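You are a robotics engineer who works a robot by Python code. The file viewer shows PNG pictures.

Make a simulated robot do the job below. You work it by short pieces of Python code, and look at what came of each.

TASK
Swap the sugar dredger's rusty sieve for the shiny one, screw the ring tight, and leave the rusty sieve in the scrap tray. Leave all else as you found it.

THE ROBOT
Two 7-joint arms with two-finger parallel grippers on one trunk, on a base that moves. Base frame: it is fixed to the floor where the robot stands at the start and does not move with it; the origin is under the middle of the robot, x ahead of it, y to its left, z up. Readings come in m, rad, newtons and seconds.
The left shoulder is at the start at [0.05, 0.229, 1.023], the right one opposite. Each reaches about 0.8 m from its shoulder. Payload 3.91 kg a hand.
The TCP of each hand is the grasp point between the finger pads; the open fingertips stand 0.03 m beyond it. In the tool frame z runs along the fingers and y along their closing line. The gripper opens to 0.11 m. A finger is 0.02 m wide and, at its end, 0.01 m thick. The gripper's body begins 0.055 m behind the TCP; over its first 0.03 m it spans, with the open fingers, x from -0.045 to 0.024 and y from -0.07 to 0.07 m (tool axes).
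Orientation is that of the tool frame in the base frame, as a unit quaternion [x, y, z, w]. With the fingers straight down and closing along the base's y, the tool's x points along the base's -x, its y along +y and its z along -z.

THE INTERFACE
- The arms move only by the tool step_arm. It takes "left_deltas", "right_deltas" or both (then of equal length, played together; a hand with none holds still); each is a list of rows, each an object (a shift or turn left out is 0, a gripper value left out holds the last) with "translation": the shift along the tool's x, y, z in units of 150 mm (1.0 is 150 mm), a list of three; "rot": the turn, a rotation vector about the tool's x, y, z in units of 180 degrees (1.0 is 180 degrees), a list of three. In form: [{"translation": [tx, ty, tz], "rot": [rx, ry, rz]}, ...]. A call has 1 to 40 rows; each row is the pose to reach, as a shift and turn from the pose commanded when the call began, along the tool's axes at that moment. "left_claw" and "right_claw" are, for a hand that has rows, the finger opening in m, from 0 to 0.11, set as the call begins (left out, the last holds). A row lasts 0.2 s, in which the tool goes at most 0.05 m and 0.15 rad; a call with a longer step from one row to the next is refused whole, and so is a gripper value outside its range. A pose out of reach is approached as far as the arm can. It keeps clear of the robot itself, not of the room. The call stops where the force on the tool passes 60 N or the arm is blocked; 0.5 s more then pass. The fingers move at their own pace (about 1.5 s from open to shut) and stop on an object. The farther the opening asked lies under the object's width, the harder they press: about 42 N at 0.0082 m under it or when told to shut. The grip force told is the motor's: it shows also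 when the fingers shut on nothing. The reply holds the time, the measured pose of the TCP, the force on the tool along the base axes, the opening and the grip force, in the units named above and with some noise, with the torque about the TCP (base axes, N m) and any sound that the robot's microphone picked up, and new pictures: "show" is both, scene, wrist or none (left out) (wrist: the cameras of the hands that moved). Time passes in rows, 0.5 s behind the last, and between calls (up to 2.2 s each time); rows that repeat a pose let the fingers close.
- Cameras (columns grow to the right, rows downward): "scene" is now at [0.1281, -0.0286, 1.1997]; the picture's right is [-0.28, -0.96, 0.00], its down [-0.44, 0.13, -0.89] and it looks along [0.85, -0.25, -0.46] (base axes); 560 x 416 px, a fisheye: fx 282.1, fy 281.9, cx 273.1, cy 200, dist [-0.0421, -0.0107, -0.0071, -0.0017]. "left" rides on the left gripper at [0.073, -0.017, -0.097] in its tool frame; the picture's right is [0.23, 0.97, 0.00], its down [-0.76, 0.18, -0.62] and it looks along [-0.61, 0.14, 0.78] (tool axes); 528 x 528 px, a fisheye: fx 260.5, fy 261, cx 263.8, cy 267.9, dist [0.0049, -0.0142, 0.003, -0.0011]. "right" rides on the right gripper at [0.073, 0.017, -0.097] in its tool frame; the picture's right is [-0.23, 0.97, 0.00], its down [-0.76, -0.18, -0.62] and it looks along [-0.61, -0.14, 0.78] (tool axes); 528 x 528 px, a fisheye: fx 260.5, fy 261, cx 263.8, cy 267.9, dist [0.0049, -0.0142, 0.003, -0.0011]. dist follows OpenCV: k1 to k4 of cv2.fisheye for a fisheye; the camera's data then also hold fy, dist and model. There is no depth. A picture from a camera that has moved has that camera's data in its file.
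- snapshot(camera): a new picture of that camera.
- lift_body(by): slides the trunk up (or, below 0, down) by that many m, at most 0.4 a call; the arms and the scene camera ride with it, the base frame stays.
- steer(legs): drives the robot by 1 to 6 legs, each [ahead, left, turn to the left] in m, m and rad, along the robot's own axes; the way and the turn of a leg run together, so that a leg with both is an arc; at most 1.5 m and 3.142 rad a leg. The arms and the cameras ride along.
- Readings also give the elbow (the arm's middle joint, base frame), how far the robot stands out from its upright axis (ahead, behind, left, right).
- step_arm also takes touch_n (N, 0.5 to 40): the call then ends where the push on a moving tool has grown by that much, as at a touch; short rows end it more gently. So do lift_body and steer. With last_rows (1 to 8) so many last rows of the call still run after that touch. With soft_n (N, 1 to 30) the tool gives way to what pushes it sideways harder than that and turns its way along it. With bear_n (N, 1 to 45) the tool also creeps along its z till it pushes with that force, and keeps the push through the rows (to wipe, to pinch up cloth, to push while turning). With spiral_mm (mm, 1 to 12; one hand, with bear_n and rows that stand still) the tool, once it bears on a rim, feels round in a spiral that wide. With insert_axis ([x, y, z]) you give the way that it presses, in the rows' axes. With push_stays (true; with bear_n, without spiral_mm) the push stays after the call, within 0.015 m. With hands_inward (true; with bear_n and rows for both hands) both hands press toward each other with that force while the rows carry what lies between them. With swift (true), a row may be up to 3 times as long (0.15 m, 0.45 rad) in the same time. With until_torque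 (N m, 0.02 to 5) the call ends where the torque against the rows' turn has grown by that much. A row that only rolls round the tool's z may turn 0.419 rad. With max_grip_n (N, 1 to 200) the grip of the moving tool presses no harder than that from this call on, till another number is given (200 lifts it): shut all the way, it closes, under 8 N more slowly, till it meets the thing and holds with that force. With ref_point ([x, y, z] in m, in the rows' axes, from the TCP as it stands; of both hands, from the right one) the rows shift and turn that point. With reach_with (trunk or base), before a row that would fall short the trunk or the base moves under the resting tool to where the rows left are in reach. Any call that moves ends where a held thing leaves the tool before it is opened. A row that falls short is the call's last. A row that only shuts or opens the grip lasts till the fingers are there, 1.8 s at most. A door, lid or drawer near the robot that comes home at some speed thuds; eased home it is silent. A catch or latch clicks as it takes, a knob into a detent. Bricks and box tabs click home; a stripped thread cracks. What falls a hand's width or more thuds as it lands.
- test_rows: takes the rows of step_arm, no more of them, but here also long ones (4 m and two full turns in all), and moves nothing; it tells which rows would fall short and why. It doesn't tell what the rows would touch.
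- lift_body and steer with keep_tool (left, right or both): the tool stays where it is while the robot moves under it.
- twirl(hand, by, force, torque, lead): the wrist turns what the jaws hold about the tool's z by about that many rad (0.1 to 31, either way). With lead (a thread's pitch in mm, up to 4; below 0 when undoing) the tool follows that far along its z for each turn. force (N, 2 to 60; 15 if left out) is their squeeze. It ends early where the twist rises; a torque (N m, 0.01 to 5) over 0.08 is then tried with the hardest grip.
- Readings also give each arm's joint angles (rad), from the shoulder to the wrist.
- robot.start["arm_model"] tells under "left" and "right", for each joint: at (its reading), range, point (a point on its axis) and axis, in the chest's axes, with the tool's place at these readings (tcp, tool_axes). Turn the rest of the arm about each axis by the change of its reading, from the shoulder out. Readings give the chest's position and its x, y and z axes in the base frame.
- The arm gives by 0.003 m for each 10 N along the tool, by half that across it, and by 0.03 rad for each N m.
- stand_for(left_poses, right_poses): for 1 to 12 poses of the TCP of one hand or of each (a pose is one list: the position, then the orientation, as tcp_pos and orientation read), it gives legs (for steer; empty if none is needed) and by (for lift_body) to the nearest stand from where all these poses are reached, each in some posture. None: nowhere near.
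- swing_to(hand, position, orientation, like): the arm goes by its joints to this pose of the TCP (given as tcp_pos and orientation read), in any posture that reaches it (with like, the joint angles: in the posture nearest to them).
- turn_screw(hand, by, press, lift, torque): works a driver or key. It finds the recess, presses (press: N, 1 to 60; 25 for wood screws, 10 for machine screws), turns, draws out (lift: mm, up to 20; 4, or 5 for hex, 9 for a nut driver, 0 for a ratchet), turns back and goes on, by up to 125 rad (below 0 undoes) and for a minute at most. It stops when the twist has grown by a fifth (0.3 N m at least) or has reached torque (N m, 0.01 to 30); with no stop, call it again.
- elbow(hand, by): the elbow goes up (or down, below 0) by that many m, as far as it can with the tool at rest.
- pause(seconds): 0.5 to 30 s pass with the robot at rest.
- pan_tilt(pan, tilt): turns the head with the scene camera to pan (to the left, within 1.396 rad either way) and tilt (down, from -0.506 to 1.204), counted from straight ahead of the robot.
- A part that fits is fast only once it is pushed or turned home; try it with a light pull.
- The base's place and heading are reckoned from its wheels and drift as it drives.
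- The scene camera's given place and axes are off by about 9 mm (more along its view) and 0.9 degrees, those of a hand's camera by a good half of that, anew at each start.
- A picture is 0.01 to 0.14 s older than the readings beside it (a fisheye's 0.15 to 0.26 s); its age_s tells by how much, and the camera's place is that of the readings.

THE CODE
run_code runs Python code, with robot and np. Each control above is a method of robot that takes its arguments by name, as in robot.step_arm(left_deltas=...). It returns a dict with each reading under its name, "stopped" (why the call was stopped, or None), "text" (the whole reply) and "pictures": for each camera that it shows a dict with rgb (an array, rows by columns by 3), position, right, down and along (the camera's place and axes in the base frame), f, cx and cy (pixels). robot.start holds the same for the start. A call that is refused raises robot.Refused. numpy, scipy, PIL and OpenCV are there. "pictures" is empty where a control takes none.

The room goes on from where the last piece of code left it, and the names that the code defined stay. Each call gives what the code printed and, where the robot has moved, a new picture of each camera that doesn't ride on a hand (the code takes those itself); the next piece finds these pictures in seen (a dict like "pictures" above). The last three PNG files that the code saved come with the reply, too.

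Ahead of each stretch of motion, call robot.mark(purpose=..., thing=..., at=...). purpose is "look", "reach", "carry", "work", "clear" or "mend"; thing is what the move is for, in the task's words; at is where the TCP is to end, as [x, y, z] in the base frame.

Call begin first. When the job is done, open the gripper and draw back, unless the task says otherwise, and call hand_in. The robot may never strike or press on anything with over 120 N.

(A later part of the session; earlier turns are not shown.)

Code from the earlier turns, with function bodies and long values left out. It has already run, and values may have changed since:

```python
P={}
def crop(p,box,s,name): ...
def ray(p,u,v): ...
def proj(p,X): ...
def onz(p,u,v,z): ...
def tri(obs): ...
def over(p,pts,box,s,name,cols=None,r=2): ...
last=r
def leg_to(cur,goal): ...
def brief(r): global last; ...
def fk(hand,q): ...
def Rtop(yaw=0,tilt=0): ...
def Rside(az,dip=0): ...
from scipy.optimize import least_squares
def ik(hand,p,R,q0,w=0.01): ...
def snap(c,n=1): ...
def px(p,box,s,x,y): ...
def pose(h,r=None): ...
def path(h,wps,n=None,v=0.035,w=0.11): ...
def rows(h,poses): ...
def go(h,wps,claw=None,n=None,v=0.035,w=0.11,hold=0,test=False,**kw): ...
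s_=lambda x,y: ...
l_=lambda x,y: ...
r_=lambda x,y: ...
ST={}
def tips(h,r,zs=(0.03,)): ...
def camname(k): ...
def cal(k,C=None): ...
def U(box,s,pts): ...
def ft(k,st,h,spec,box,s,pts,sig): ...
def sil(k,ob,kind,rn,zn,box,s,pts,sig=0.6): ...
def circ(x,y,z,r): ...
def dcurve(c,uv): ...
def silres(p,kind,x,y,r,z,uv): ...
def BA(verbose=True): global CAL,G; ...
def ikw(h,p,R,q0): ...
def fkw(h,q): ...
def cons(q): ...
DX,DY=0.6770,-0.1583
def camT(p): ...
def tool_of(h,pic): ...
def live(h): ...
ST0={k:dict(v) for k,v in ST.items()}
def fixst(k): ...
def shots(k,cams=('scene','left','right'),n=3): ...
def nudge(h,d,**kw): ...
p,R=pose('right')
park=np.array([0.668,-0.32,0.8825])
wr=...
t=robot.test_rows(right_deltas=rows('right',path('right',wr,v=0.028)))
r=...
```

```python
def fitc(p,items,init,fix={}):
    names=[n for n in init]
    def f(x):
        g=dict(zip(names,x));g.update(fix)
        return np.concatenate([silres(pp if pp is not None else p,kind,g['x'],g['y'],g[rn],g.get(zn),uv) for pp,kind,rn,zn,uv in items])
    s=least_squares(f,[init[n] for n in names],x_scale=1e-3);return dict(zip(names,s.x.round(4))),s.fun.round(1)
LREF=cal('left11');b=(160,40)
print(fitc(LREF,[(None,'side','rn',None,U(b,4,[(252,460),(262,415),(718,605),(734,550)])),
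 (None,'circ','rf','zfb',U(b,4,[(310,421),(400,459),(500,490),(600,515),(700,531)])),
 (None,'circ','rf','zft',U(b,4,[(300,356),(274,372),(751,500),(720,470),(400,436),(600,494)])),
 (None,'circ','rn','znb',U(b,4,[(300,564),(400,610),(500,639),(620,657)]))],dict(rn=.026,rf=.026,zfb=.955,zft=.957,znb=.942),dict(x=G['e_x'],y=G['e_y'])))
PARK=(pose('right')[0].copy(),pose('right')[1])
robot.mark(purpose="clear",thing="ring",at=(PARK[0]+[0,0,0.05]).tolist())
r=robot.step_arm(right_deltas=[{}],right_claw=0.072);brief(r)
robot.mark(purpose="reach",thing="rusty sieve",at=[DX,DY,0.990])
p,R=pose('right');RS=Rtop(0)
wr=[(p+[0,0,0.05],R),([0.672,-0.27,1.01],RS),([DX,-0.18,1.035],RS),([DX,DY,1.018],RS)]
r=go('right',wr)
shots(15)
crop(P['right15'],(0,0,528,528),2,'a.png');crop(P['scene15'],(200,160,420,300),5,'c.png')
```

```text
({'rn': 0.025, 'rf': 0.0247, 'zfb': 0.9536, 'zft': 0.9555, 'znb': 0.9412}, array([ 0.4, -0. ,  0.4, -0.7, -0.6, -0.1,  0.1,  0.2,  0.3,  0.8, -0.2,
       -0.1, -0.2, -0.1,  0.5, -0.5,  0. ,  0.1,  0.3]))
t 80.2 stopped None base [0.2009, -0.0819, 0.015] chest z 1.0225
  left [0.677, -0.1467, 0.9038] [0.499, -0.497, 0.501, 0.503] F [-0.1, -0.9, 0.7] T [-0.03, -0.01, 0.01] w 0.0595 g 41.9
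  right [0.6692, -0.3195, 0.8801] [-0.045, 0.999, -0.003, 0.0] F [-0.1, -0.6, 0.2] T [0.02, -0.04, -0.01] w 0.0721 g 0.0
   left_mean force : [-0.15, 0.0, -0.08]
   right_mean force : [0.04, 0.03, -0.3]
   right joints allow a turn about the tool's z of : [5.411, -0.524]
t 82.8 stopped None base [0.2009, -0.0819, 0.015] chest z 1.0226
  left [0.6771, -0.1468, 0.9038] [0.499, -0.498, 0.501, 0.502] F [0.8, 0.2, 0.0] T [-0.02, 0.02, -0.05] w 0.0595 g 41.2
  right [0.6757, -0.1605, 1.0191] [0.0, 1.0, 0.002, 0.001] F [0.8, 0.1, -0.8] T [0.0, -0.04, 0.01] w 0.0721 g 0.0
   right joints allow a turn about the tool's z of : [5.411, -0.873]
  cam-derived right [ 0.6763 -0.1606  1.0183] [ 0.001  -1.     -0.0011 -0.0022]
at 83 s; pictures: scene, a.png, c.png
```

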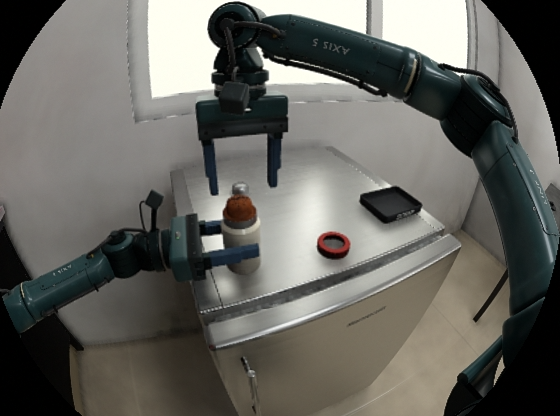

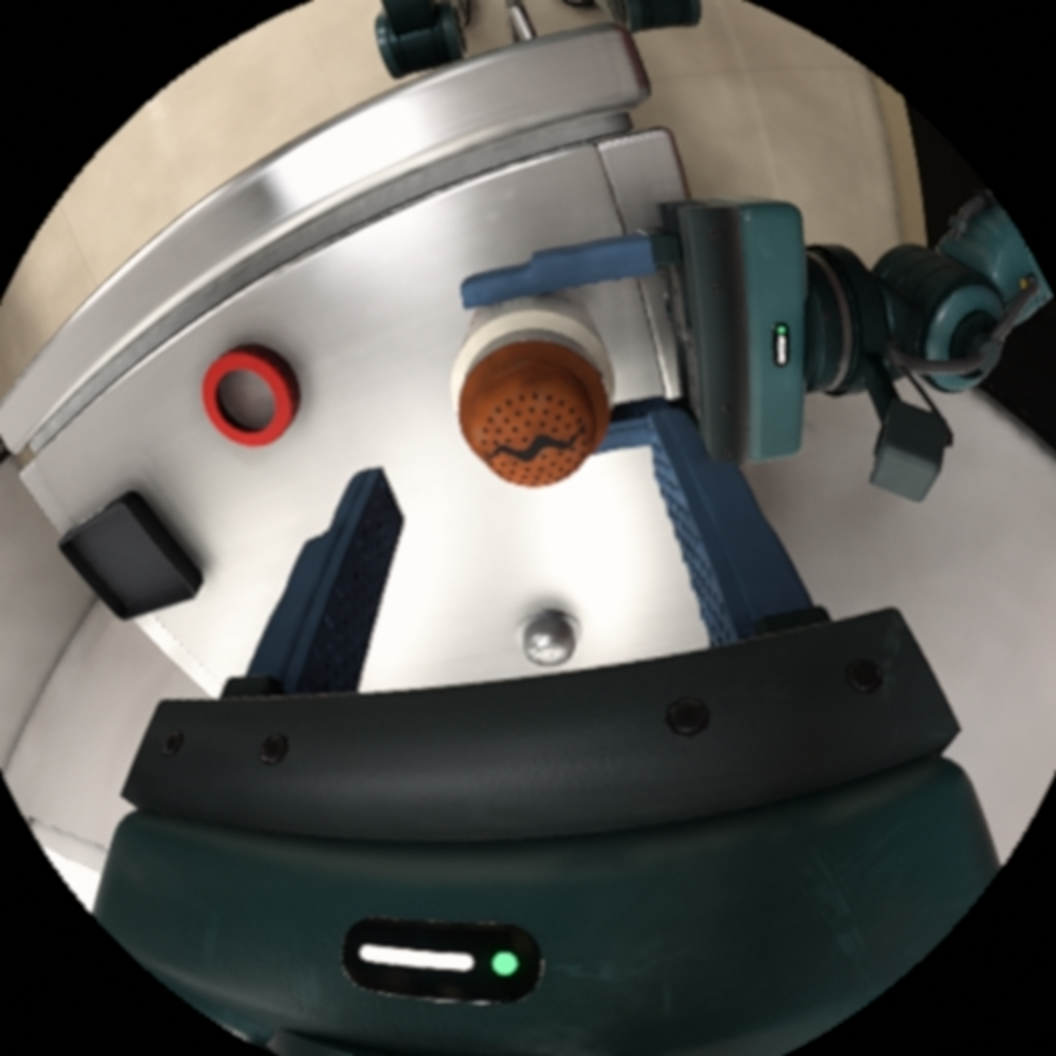

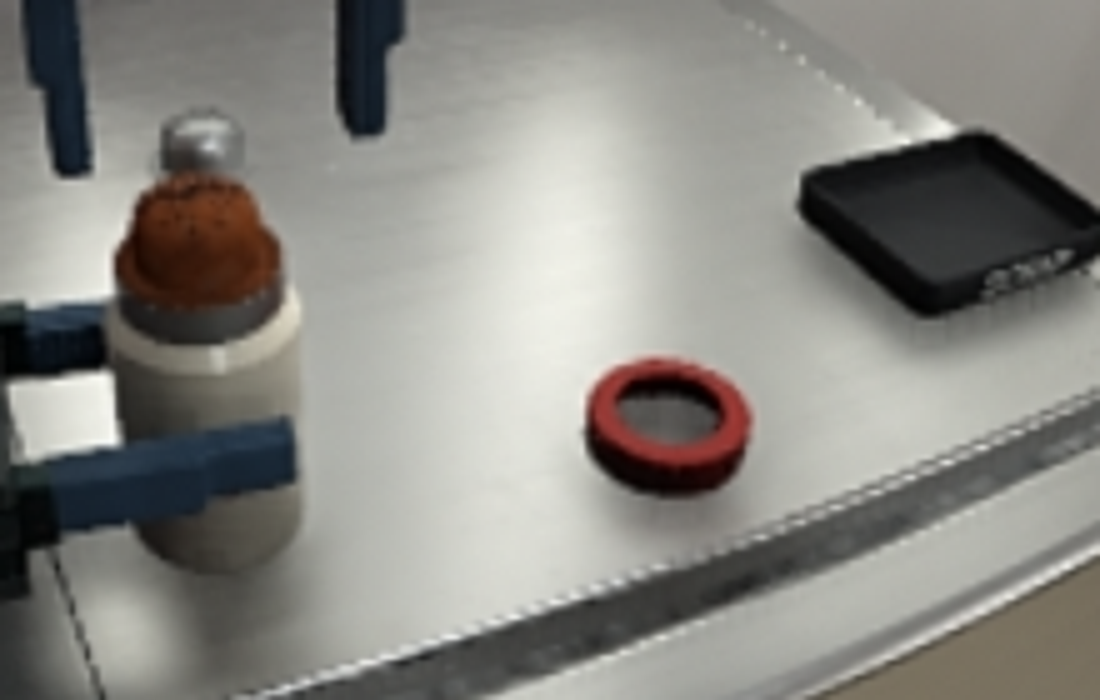

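```python
DX,DY=0.6772,-0.1578
r=go('right',[([DX-0.0003,DY-0.0005,0.9895],RS)],claw=0.05,v=0.012)
shots(16)
R15=cal('right15');S15=cal('scene15')
T=[tri([px(R15,(0,0),2,*a),px(cal('scene8'),(120,100),4,*b)])[0] for a,b in [((128,494),(1062,471)),((62,545),(1206,421)),((122,617),(1106,349)),((194,596),(962,380))]]
print(np.array(T),np.mean(T,0))
crop(P['right16'],(160,130,360,330),5,'a.png');crop(P['left16'],(160,0,420,260),4,'b.png');crop(P['scene16'],(195,160,295,280),9,'c.png')
```

```text
t 84.0 stopped None base [0.2009, -0.0819, 0.015] chest z 1.0226
  left [0.6771, -0.1468, 0.9038] [0.499, -0.497, 0.501, 0.502] F [-0.4, -0.6, -0.5] T [0.0, -0.04, -0.01] w 0.0595 g 41.7
  right [0.678, -0.1579, 0.9883] [0.0, 1.0, 0.002, 0.001] F [-1.0, 0.4, -0.2] T [0.0, -0.01, -0.02] w 0.05 g 0.2
   right joints allow a turn about the tool's z of : [5.411, -0.873]
  cam-derived right [ 0.6789 -0.1581  0.9882] [ 0.0015 -1.     -0.0005 -0.0025]
[[ 0.6999 -0.4535  0.8663]
 [ 0.7215 -0.5856  0.8617]
 [ 0.8085 -0.5699  0.8661]
 [ 0.7946 -0.4483  0.8706]] [ 0.7561 -0.5143  0.8662]
at 84 s; pictures: scene, a.png, b.png, c.png
```

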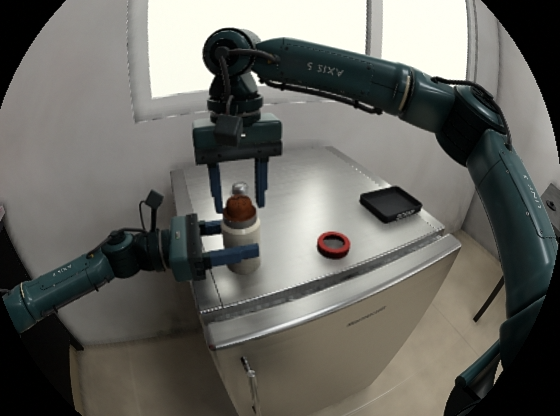

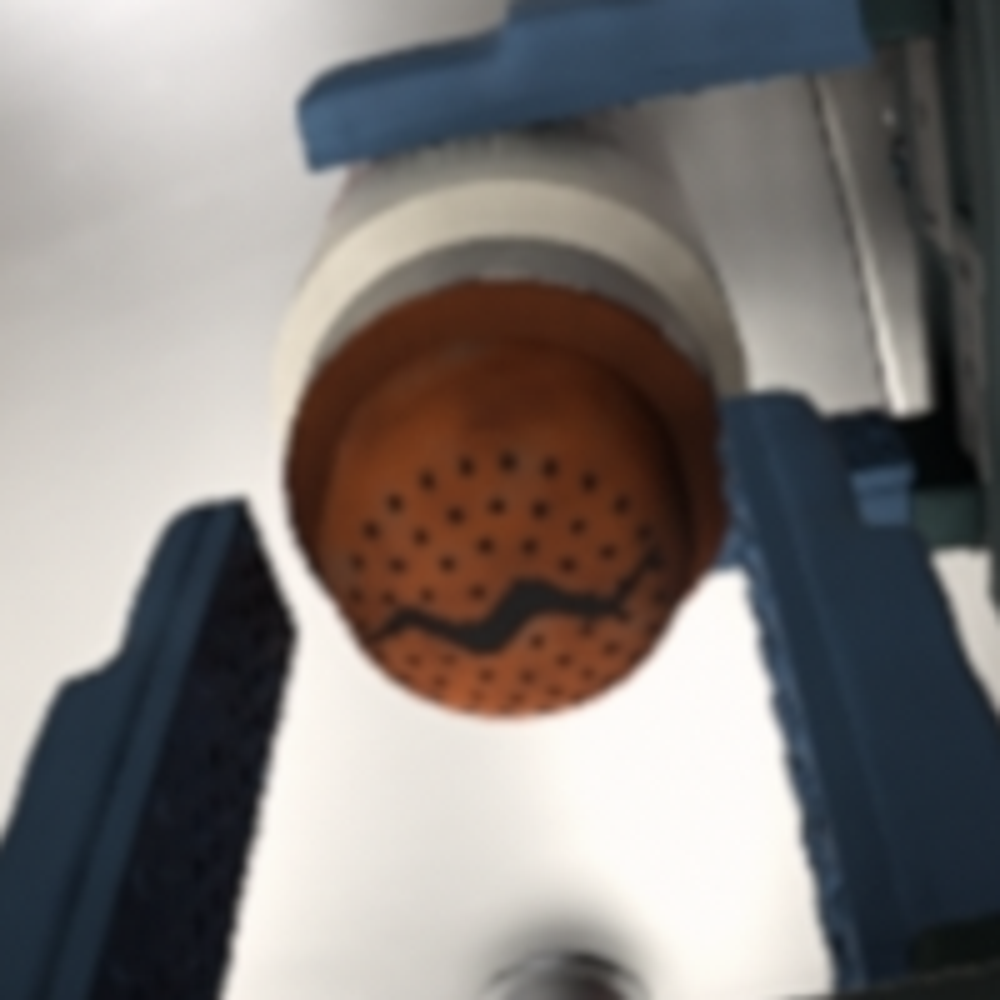

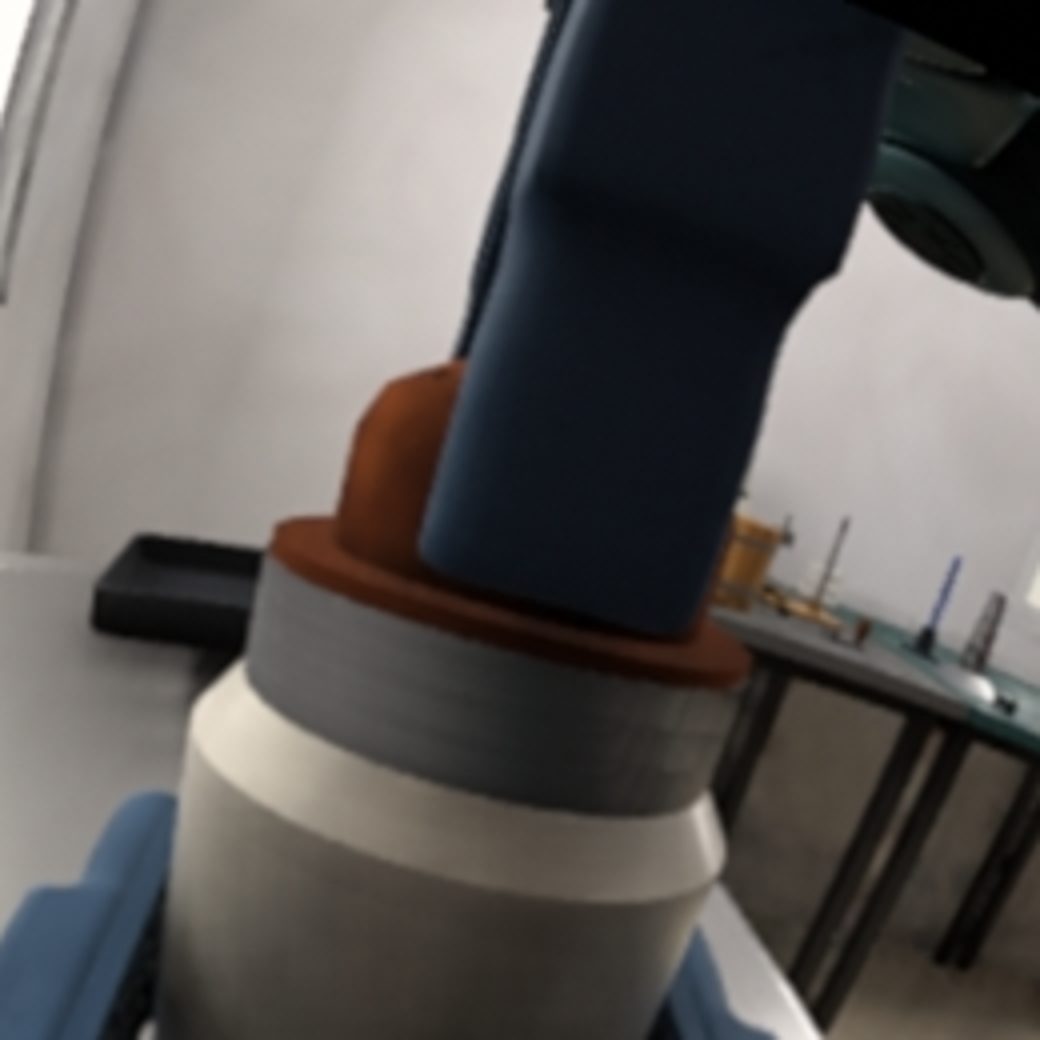

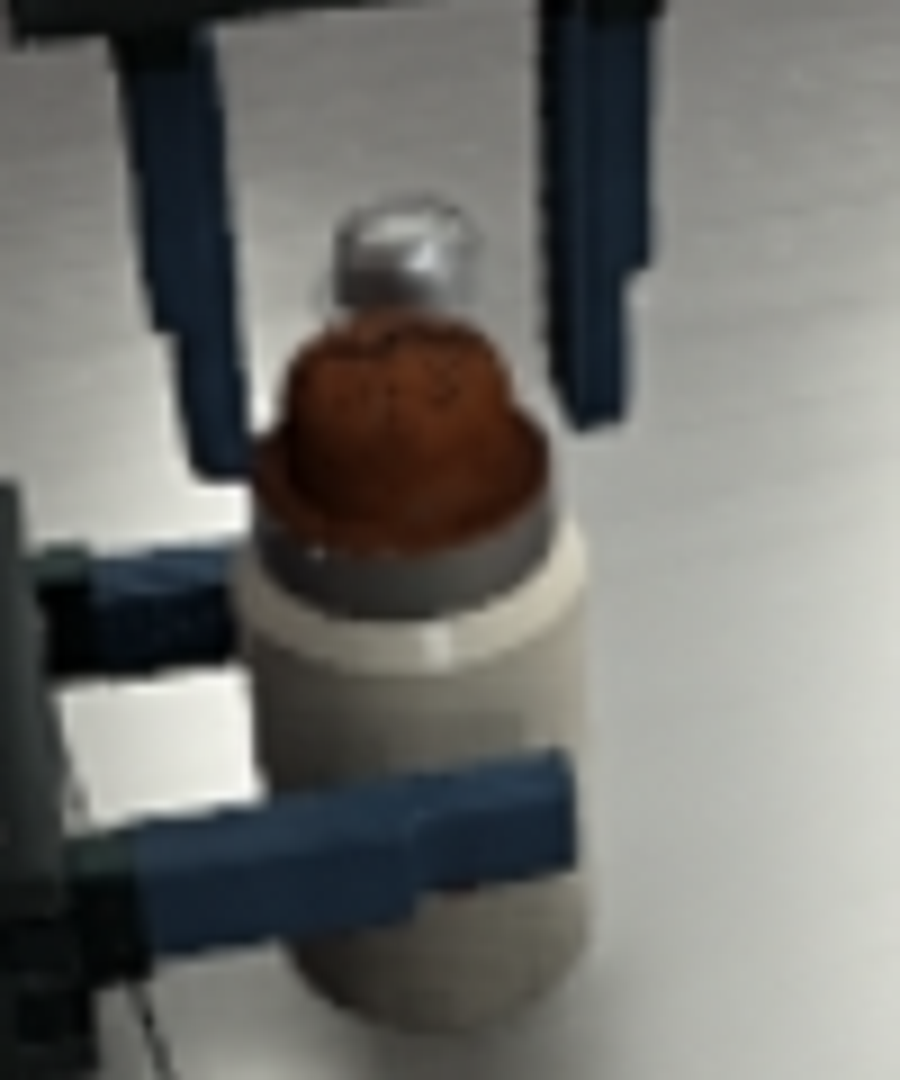

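```python
r=robot.step_arm(right_deltas=[{}],right_claw=0.0,max_grip_n=15);brief(r)
shots(17,n=2)
tray=np.array([0.754,-0.515,0.895])
robot.mark(purpose="carry",thing="rusty sieve",at=tray.tolist())
r=nudge('right',[0,0,0.025],n=4)
shots(18)
crop(P['right18'],(160,130,360,330),5,'a.png');crop(P['left18'],(160,0,420,260),4,'b.png');crop(P['scene18'],(195,160,295,280),9,'c.png')
```

```text
t 85.5 stopped None base [0.2009, -0.0819, 0.015] chest z 1.0226
  left [0.6771, -0.1469, 0.9038] [0.499, -0.498, 0.501, 0.502] F [-0.5, 0.1, -0.2] T [-0.03, -0.02, 0.0] w 0.0595 g 41.4
  right [0.6781, -0.1574, 0.9884] [0.001, 1.0, 0.002, -0.001] F [0.8, 0.6, -0.4] T [-0.02, -0.02, 0.01] w 0.0376 g 12.2
   left_mean force : [-0.09, -0.05, -0.09]
   right_mean force : [0.14, 0.01, -0.2]
   right joints allow a turn about the tool's z of : [5.411, -0.873]
  cam-derived right [ 0.6787 -0.1578  0.9886] [ 0.0021 -1.     -0.0026  0.0012]
t 86.6 stopped None base [0.2009, -0.0819, 0.015] chest z 1.0226
  left [0.6771, -0.1468, 0.9038] [0.499, -0.497, 0.501, 0.502] F [0.7, -0.4, -0.3] T [-0.03, 0.0, 0.0] w 0.0595 g 41.8
  right [0.6779, -0.1572, 1.0141] [0.001, 1.0, 0.002, -0.002] F [-0.3, -0.1, -0.8] T [0.0, -0.01, -0.01] w 0.0376 g 12.7
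   right joints allow a turn about the tool's z of : [5.411, -0.873]
  cam-derived right [ 0.6779 -0.158   1.0142] [ 0.001  -1.     -0.0022  0.0016]
at 87 s; pictures: scene, a.png, b.png, c.png
```

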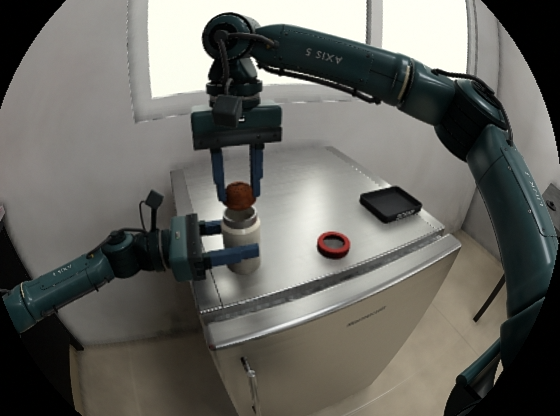

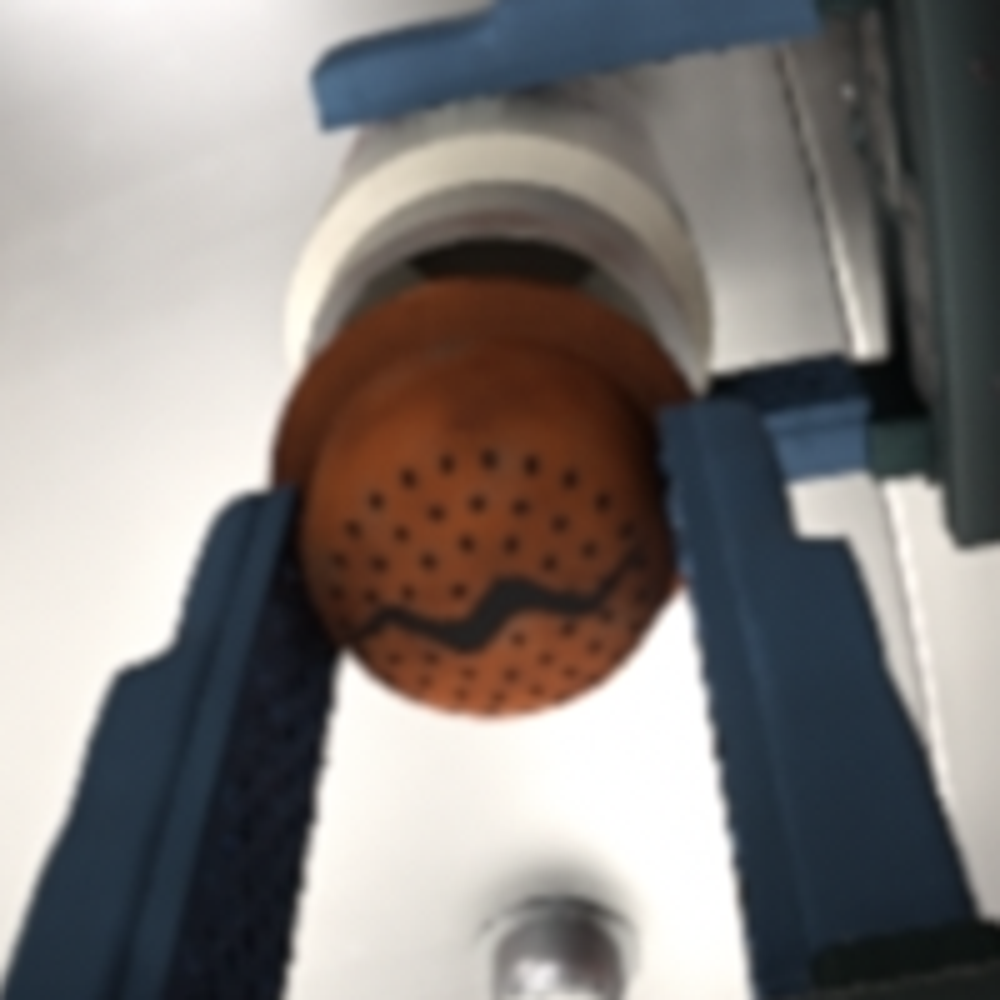

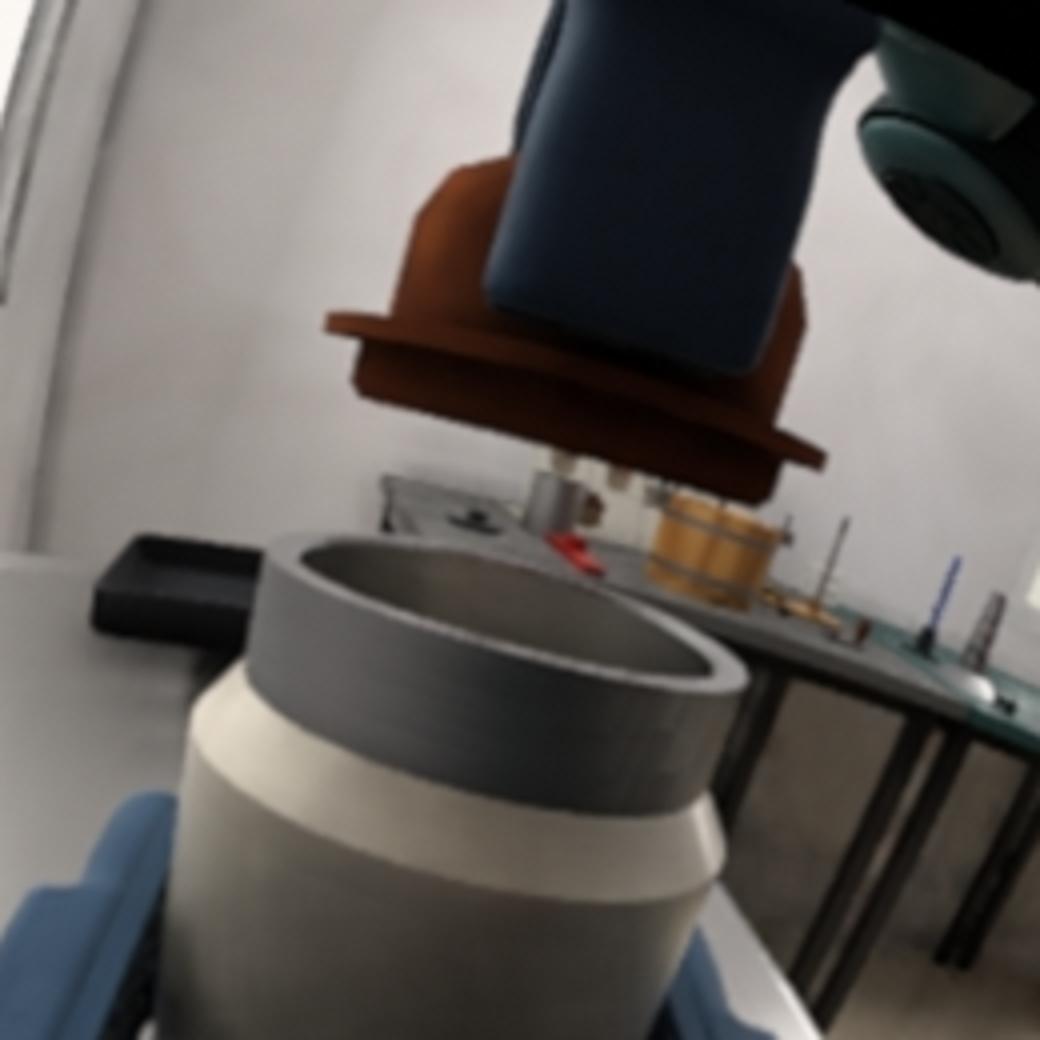

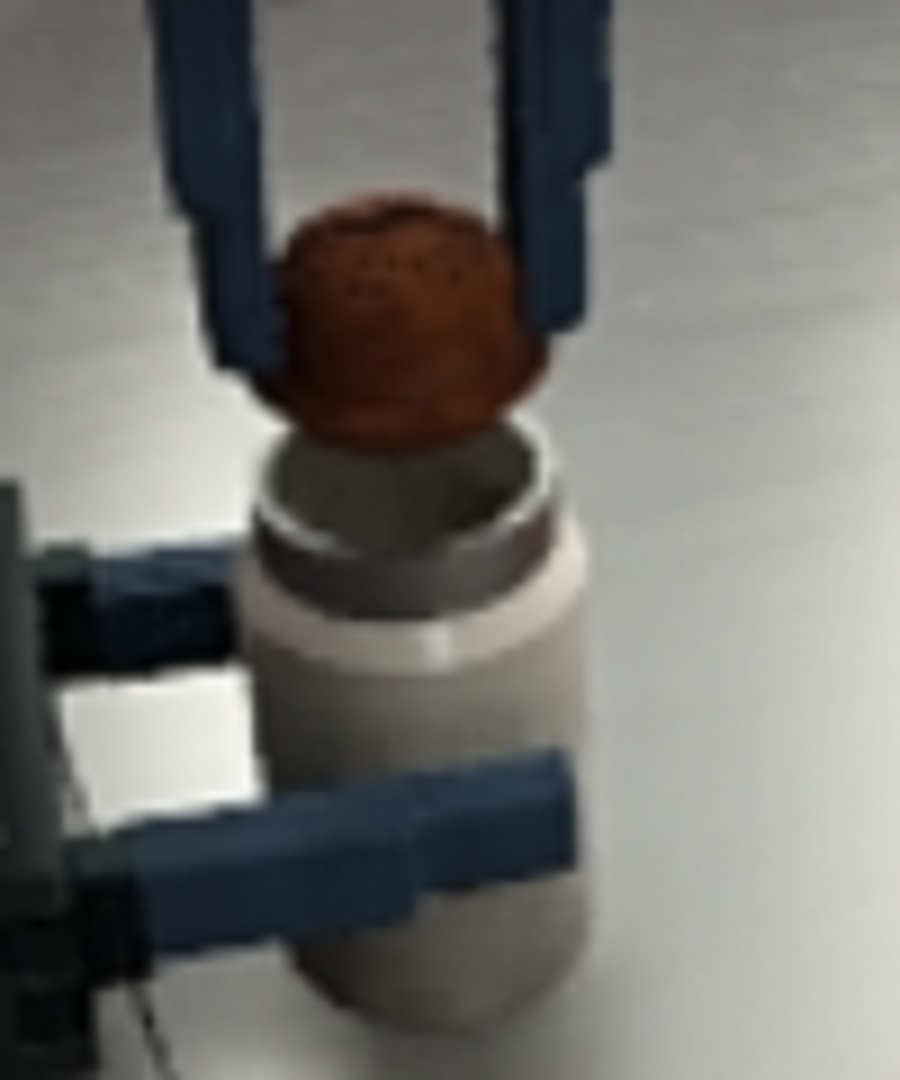

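```python
RT=Rtop(-20)
wr=[([0.69,-0.235,1.02],Rtop(-4)),([0.745,-0.48,0.965],Rtop(-18)),([0.754,-0.515,0.925],RT),([0.754,-0.515,0.904],RT)]
t=robot.test_rows(right_deltas=rows('right',path('right',wr)));print(t['text'])
if 'every row' in t['text']:
    r=go('right',wr)
    if not r['stopped']:
        r=nudge('right',[0,0,-0.018],n=8,touch_n=2.5)
shots(19)
crop(P['right19'],(100,80,428,408),3,'a.png');crop(P['scene19'],(340,150,450,240),9,'c.png')
```

```text
every row is in reach
t 90.2 stopped None base [0.2009, -0.0819, 0.015] chest z 1.0229
  left [0.6771, -0.1467, 0.9038] [0.499, -0.498, 0.501, 0.502] F [0.2, -0.4, 0.2] T [-0.04, -0.02, -0.03] w 0.0595 g 41.9
  right [0.7528, -0.5169, 0.9043] [0.174, 0.985, -0.002, 0.001] F [0.5, -0.2, -0.5] T [-0.05, -0.01, -0.02] w 0.0376 g 12.6
   right joints allow a turn about the tool's z of : [5.585, -0.349]
t 92.1 stopped stopped in row 7 (right hand): the force on the tool changed by as much as was asked; the commanded pose now lies on the row's line, as far along as the tool got base [0.2009, -0.0819, 0.015] chest z 1.0229
  left [0.677, -0.1467, 0.9038] [0.5, -0.497, 0.502, 0.502] F [-0.4, -0.2, 0.5] T [-0.01, -0.04, -0.03] w 0.0595 g 42.3
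  right [0.7545, -0.5156, 0.8945] [0.174, 0.985, -0.002, 0.001] F [-0.1, -0.4, 0.5] T [0.01, -0.01, -0.01] w 0.0376 g 12.8
   right joints allow a turn about the tool's z of : [5.585, -0.349]
   stopped in row 7 (right hand) : the force on the tool changed by as much as was asked; the commanded pose now lies on the row's line, as far along as the tool got
  cam-derived right [ 0.7545 -0.5154  0.8939] [-0.1722 -0.9851  0.0005 -0.0009]
at 92 s; pictures: scene, a.png, c.png
```

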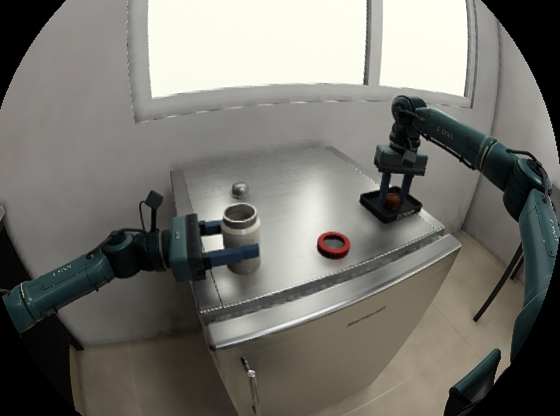

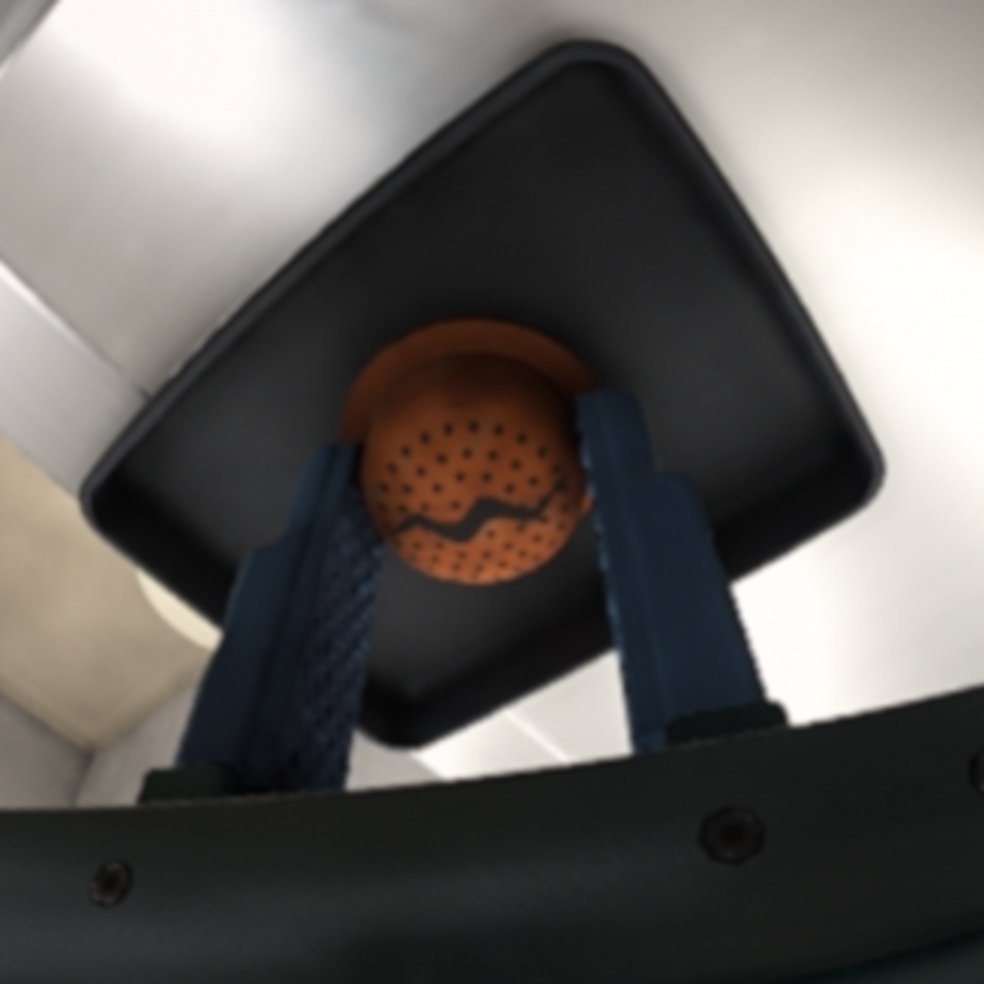

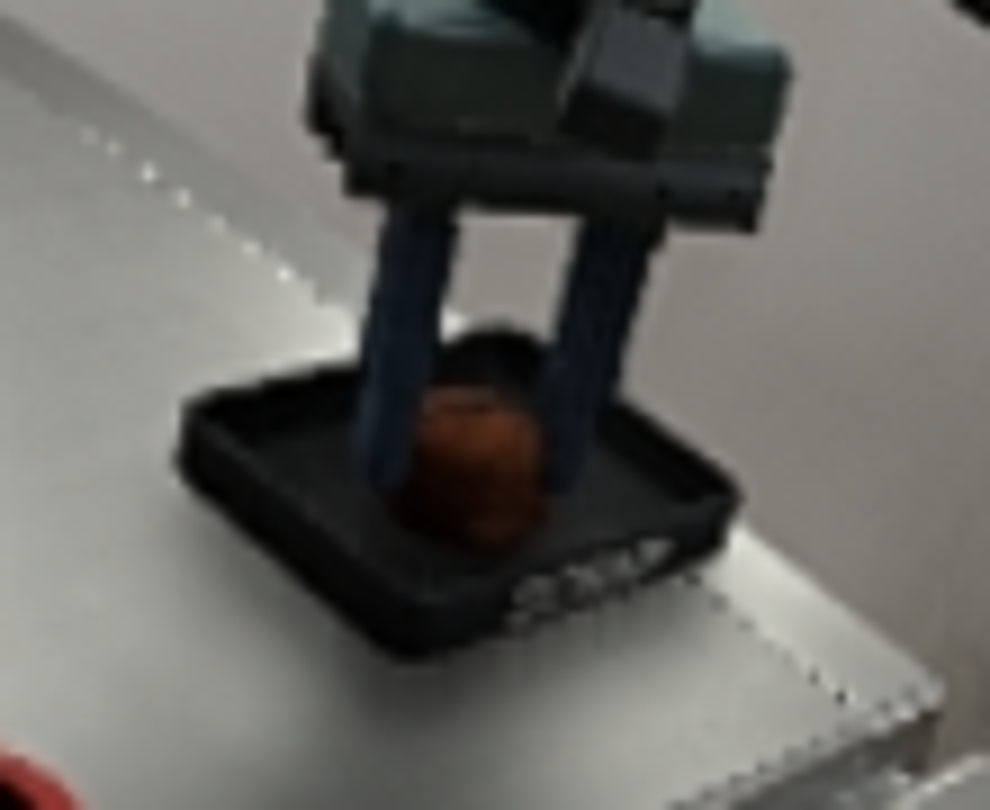

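```python
X,e=tri([(cal('right11'),452.5,170),(cal('left9'),62.5,184),(cal('scene8'),240,190),(cal('right15'),274,318)]);print(X,e)
SV=np.array([X[0],X[1]])
def svpose(yaw,tl,xy,zft):
    R=Rtop(yaw,tl);f=np.array([np.cos(np.radians(yaw)),np.sin(np.radians(yaw)),0])
    tip=np.array([xy[0],xy[1],zft+0.01*np.sin(np.radians(tl))+0.002])+0.004*f
    return tip-R.apply([0,0,0.03]),R
p,R=pose('right')
def svpath(yaw,tl):
    g,Rg=svpose(yaw,tl,SV,0.858)
    return [(p+[0,0,0.045],R),([0.81,-0.38,0.97],Rtop(yaw-10,tl*0.6)),(g+[-0.008,-0.01,0.06],Rg),(g+[0,0,0.035],Rg)],(g,Rg)
for yaw,tl in[(0,18),(0,22),(0,26),(5,26),(0,30),(5,35)]:
    w,g=svpath(yaw,tl);print(yaw,tl,g[0]);go('right',w+[g],test=True)
```

```text
[ 0.8972 -0.1915  0.8647] [0.0009627930006874719, 0.0015503123743608902, 0.0011136036524371587, 0.002792451505134327]
0 18 [ 0.892  -0.1915  0.8916]
17 every row is in reach
0 22 [ 0.89   -0.1915  0.8916]
17 every row is in reach
0 26 [ 0.8881 -0.1915  0.8913]
17 every row is in reach
5 26 [ 0.8881 -0.1923  0.8913]
17 every row is in reach
0 30 [ 0.8862 -0.1915  0.891 ]
17 every row is in reach
5 35 [ 0.8841 -0.1926  0.8903]
17 every row is in reach
at 92 s; pictures: scene
```

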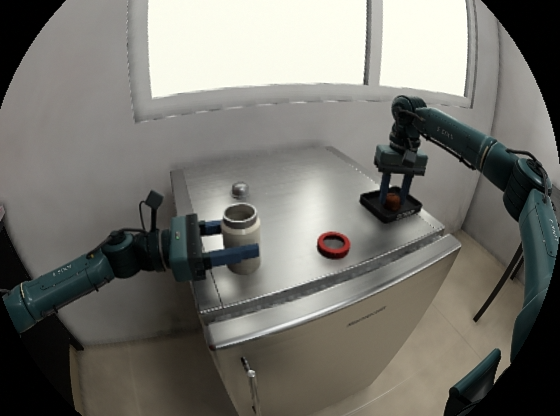

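```python
robot.mark(purpose="clear",thing="rusty sieve",at=(p+[0,0,0.045]).tolist())
r=robot.step_arm(right_deltas=[{}],right_claw=0.056);brief(r)
p,R=pose('right')
w,(g,Rg)=svpath(0,22)
robot.mark(purpose="reach",thing="shiny sieve",at=g.tolist())
r=go('right',w);print(r['right_joint angles'])
shots(20)
over(cal('right20'),list(circ(SV[0],SV[1],0.858,0.0247)[::6])+tips('right',ST[20]),(170,130,350,290),6,'a.png')
crop(P['left20'],(0,130,110,270),7,'b.png');crop(P['scene20'],(190,110,450,270),4,'c.png')
```

```text
t 92.9 stopped None base [0.2009, -0.0819, 0.015] chest z 1.0229
  left [0.677, -0.1467, 0.9038] [0.5, -0.496, 0.502, 0.502] F [0.4, 0.5, 0.4] T [-0.03, 0.01, -0.04] w 0.0595 g 41.5
  right [0.7545, -0.5156, 0.8945] [0.174, 0.985, -0.002, 0.001] F [0.2, -0.7, -0.6] T [0.02, -0.04, 0.05] w 0.0558 g 0.1
   left_mean force : [-0.59, 0.18, -0.08]
   right_mean force : [-0.16, 0.33, 0.08]
   right joints allow a turn about the tool's z of : [5.585, -0.349]
t 96.6 stopped None base [0.2009, -0.0819, 0.015] chest z 1.0233
  left [0.6771, -0.1467, 0.9039] [0.499, -0.498, 0.501, 0.502] F [-0.2, 0.5, -0.2] T [-0.03, -0.02, 0.0] w 0.0595 g 41.6
  right [0.891, -0.1905, 0.9284] [0.002, 0.982, 0.002, 0.191] F [0.5, -0.3, 0.5] T [-0.02, -0.01, 0.01] w 0.0558 g 0.1
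   right joints allow a turn about the tool's z of : [5.585, -0.349]
[1.735, 0.171, -1.635, 0.726, -1.644, 1.344, -2.546]
  cam-derived right [ 0.8902 -0.1901  0.9282] [-0.0012 -0.9817 -0.0017 -0.1906]
at 97 s; pictures: scene, a.png, b.png, c.png
```

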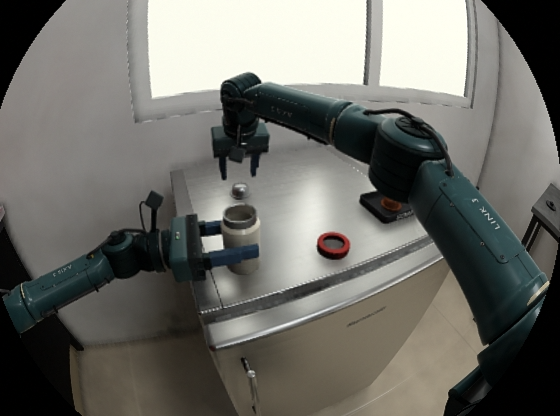

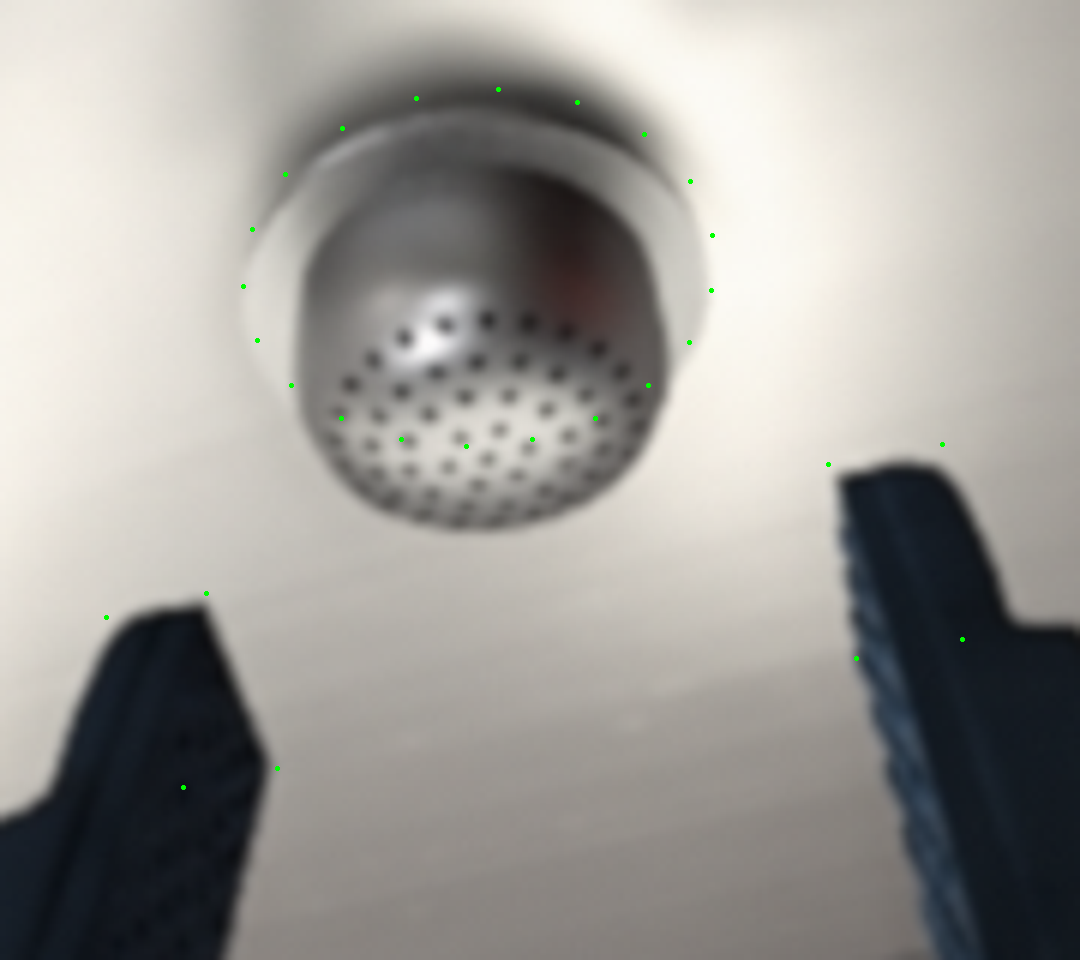

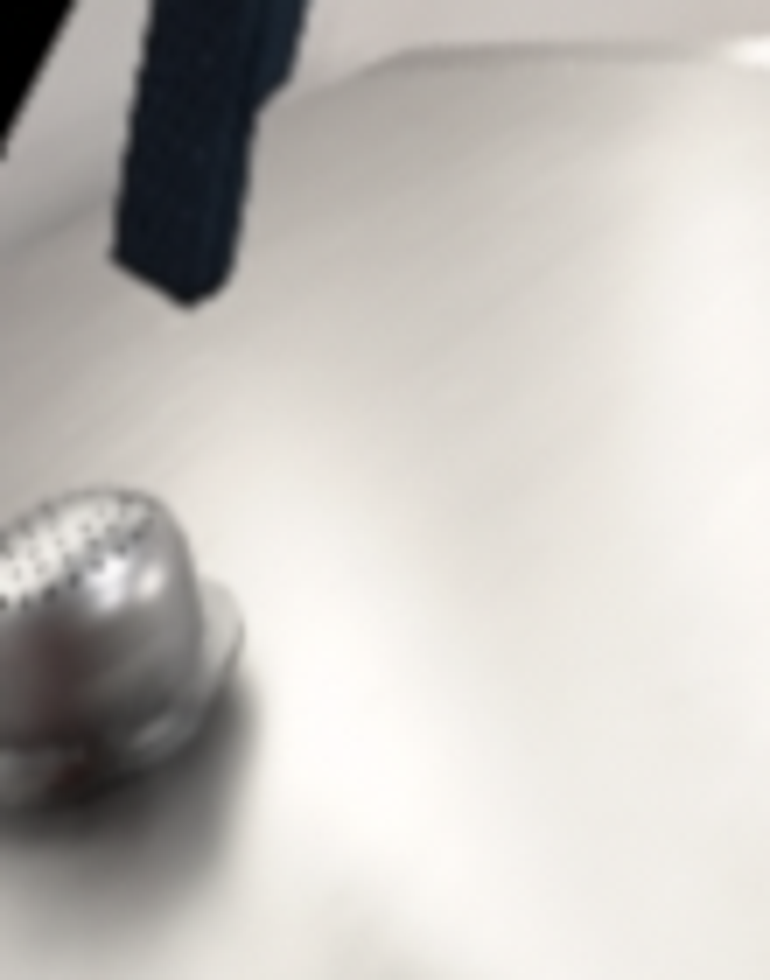

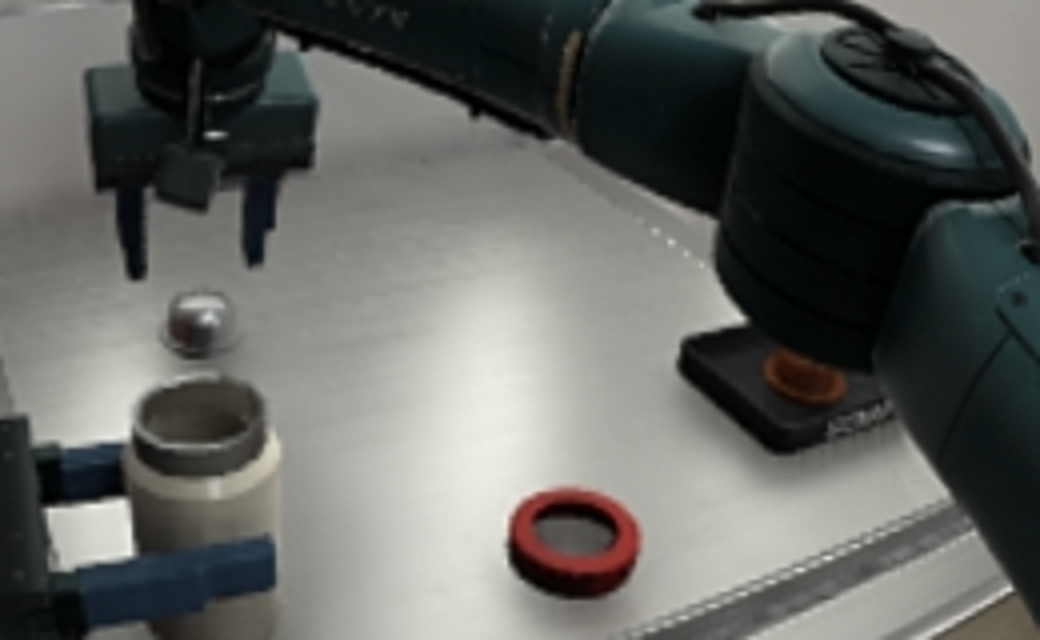

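```python
b=(170,130)
fit,res=fitc(cal('right20'),[(None,'circ','rf','z',U(b,6,[(243,290),(280,205),(330,158),(420,120),(520,116),(620,150),(690,210),(709,280)])),(None,'side','rd',None,U(b,6,[(302,300),(296,360),(655,280),(665,340)]))],dict(x=SV[0],y=SV[1]),dict(rf=0.0247,rd=0.0188,z=0.858));print(fit,res)
g,Rg=svpose(0,22,(fit['x'],fit['y']),0.858);print(g)
r=go('right',[(g+[0,0,0.0008],Rg)],claw=0.05,v=0.012)
shots(21)
crop(P['right21'],(160,130,360,330),5,'a.png')
crop(P['left21'],(0,160,80,260),10,'b.png');crop(P['scene21'],(205,150,275,220),12,'c.png')
```

```text
{'x': 0.9, 'y': -0.1925} [ 0.1 -0.2  0.2  0.3 -0.  -0.5  0.2 -0.  -0.5  0.2  0.1 -0.2]
[ 0.8928 -0.1925  0.8916]
t 97.8 stopped None base [0.2009, -0.0819, 0.015] chest z 1.0233
  left [0.6771, -0.1467, 0.9038] [0.499, -0.498, 0.501, 0.503] F [0.2, 1.3, -0.2] T [-0.02, -0.04, 0.0] w 0.0595 g 41.1
  right [0.8917, -0.1924, 0.8898] [0.0, 0.982, -0.002, 0.19] F [-0.1, 0.2, 0.0] T [0.01, -0.04, 0.0] w 0.0505 g 0.0
   right joints allow a turn about the tool's z of : [5.585, -0.349]
  cam-derived right [ 0.8908 -0.1925  0.8899] [ 0.0011 -0.9818  0.0015 -0.1896]
at 98 s; pictures: scene, a.png, b.png, c.png
```

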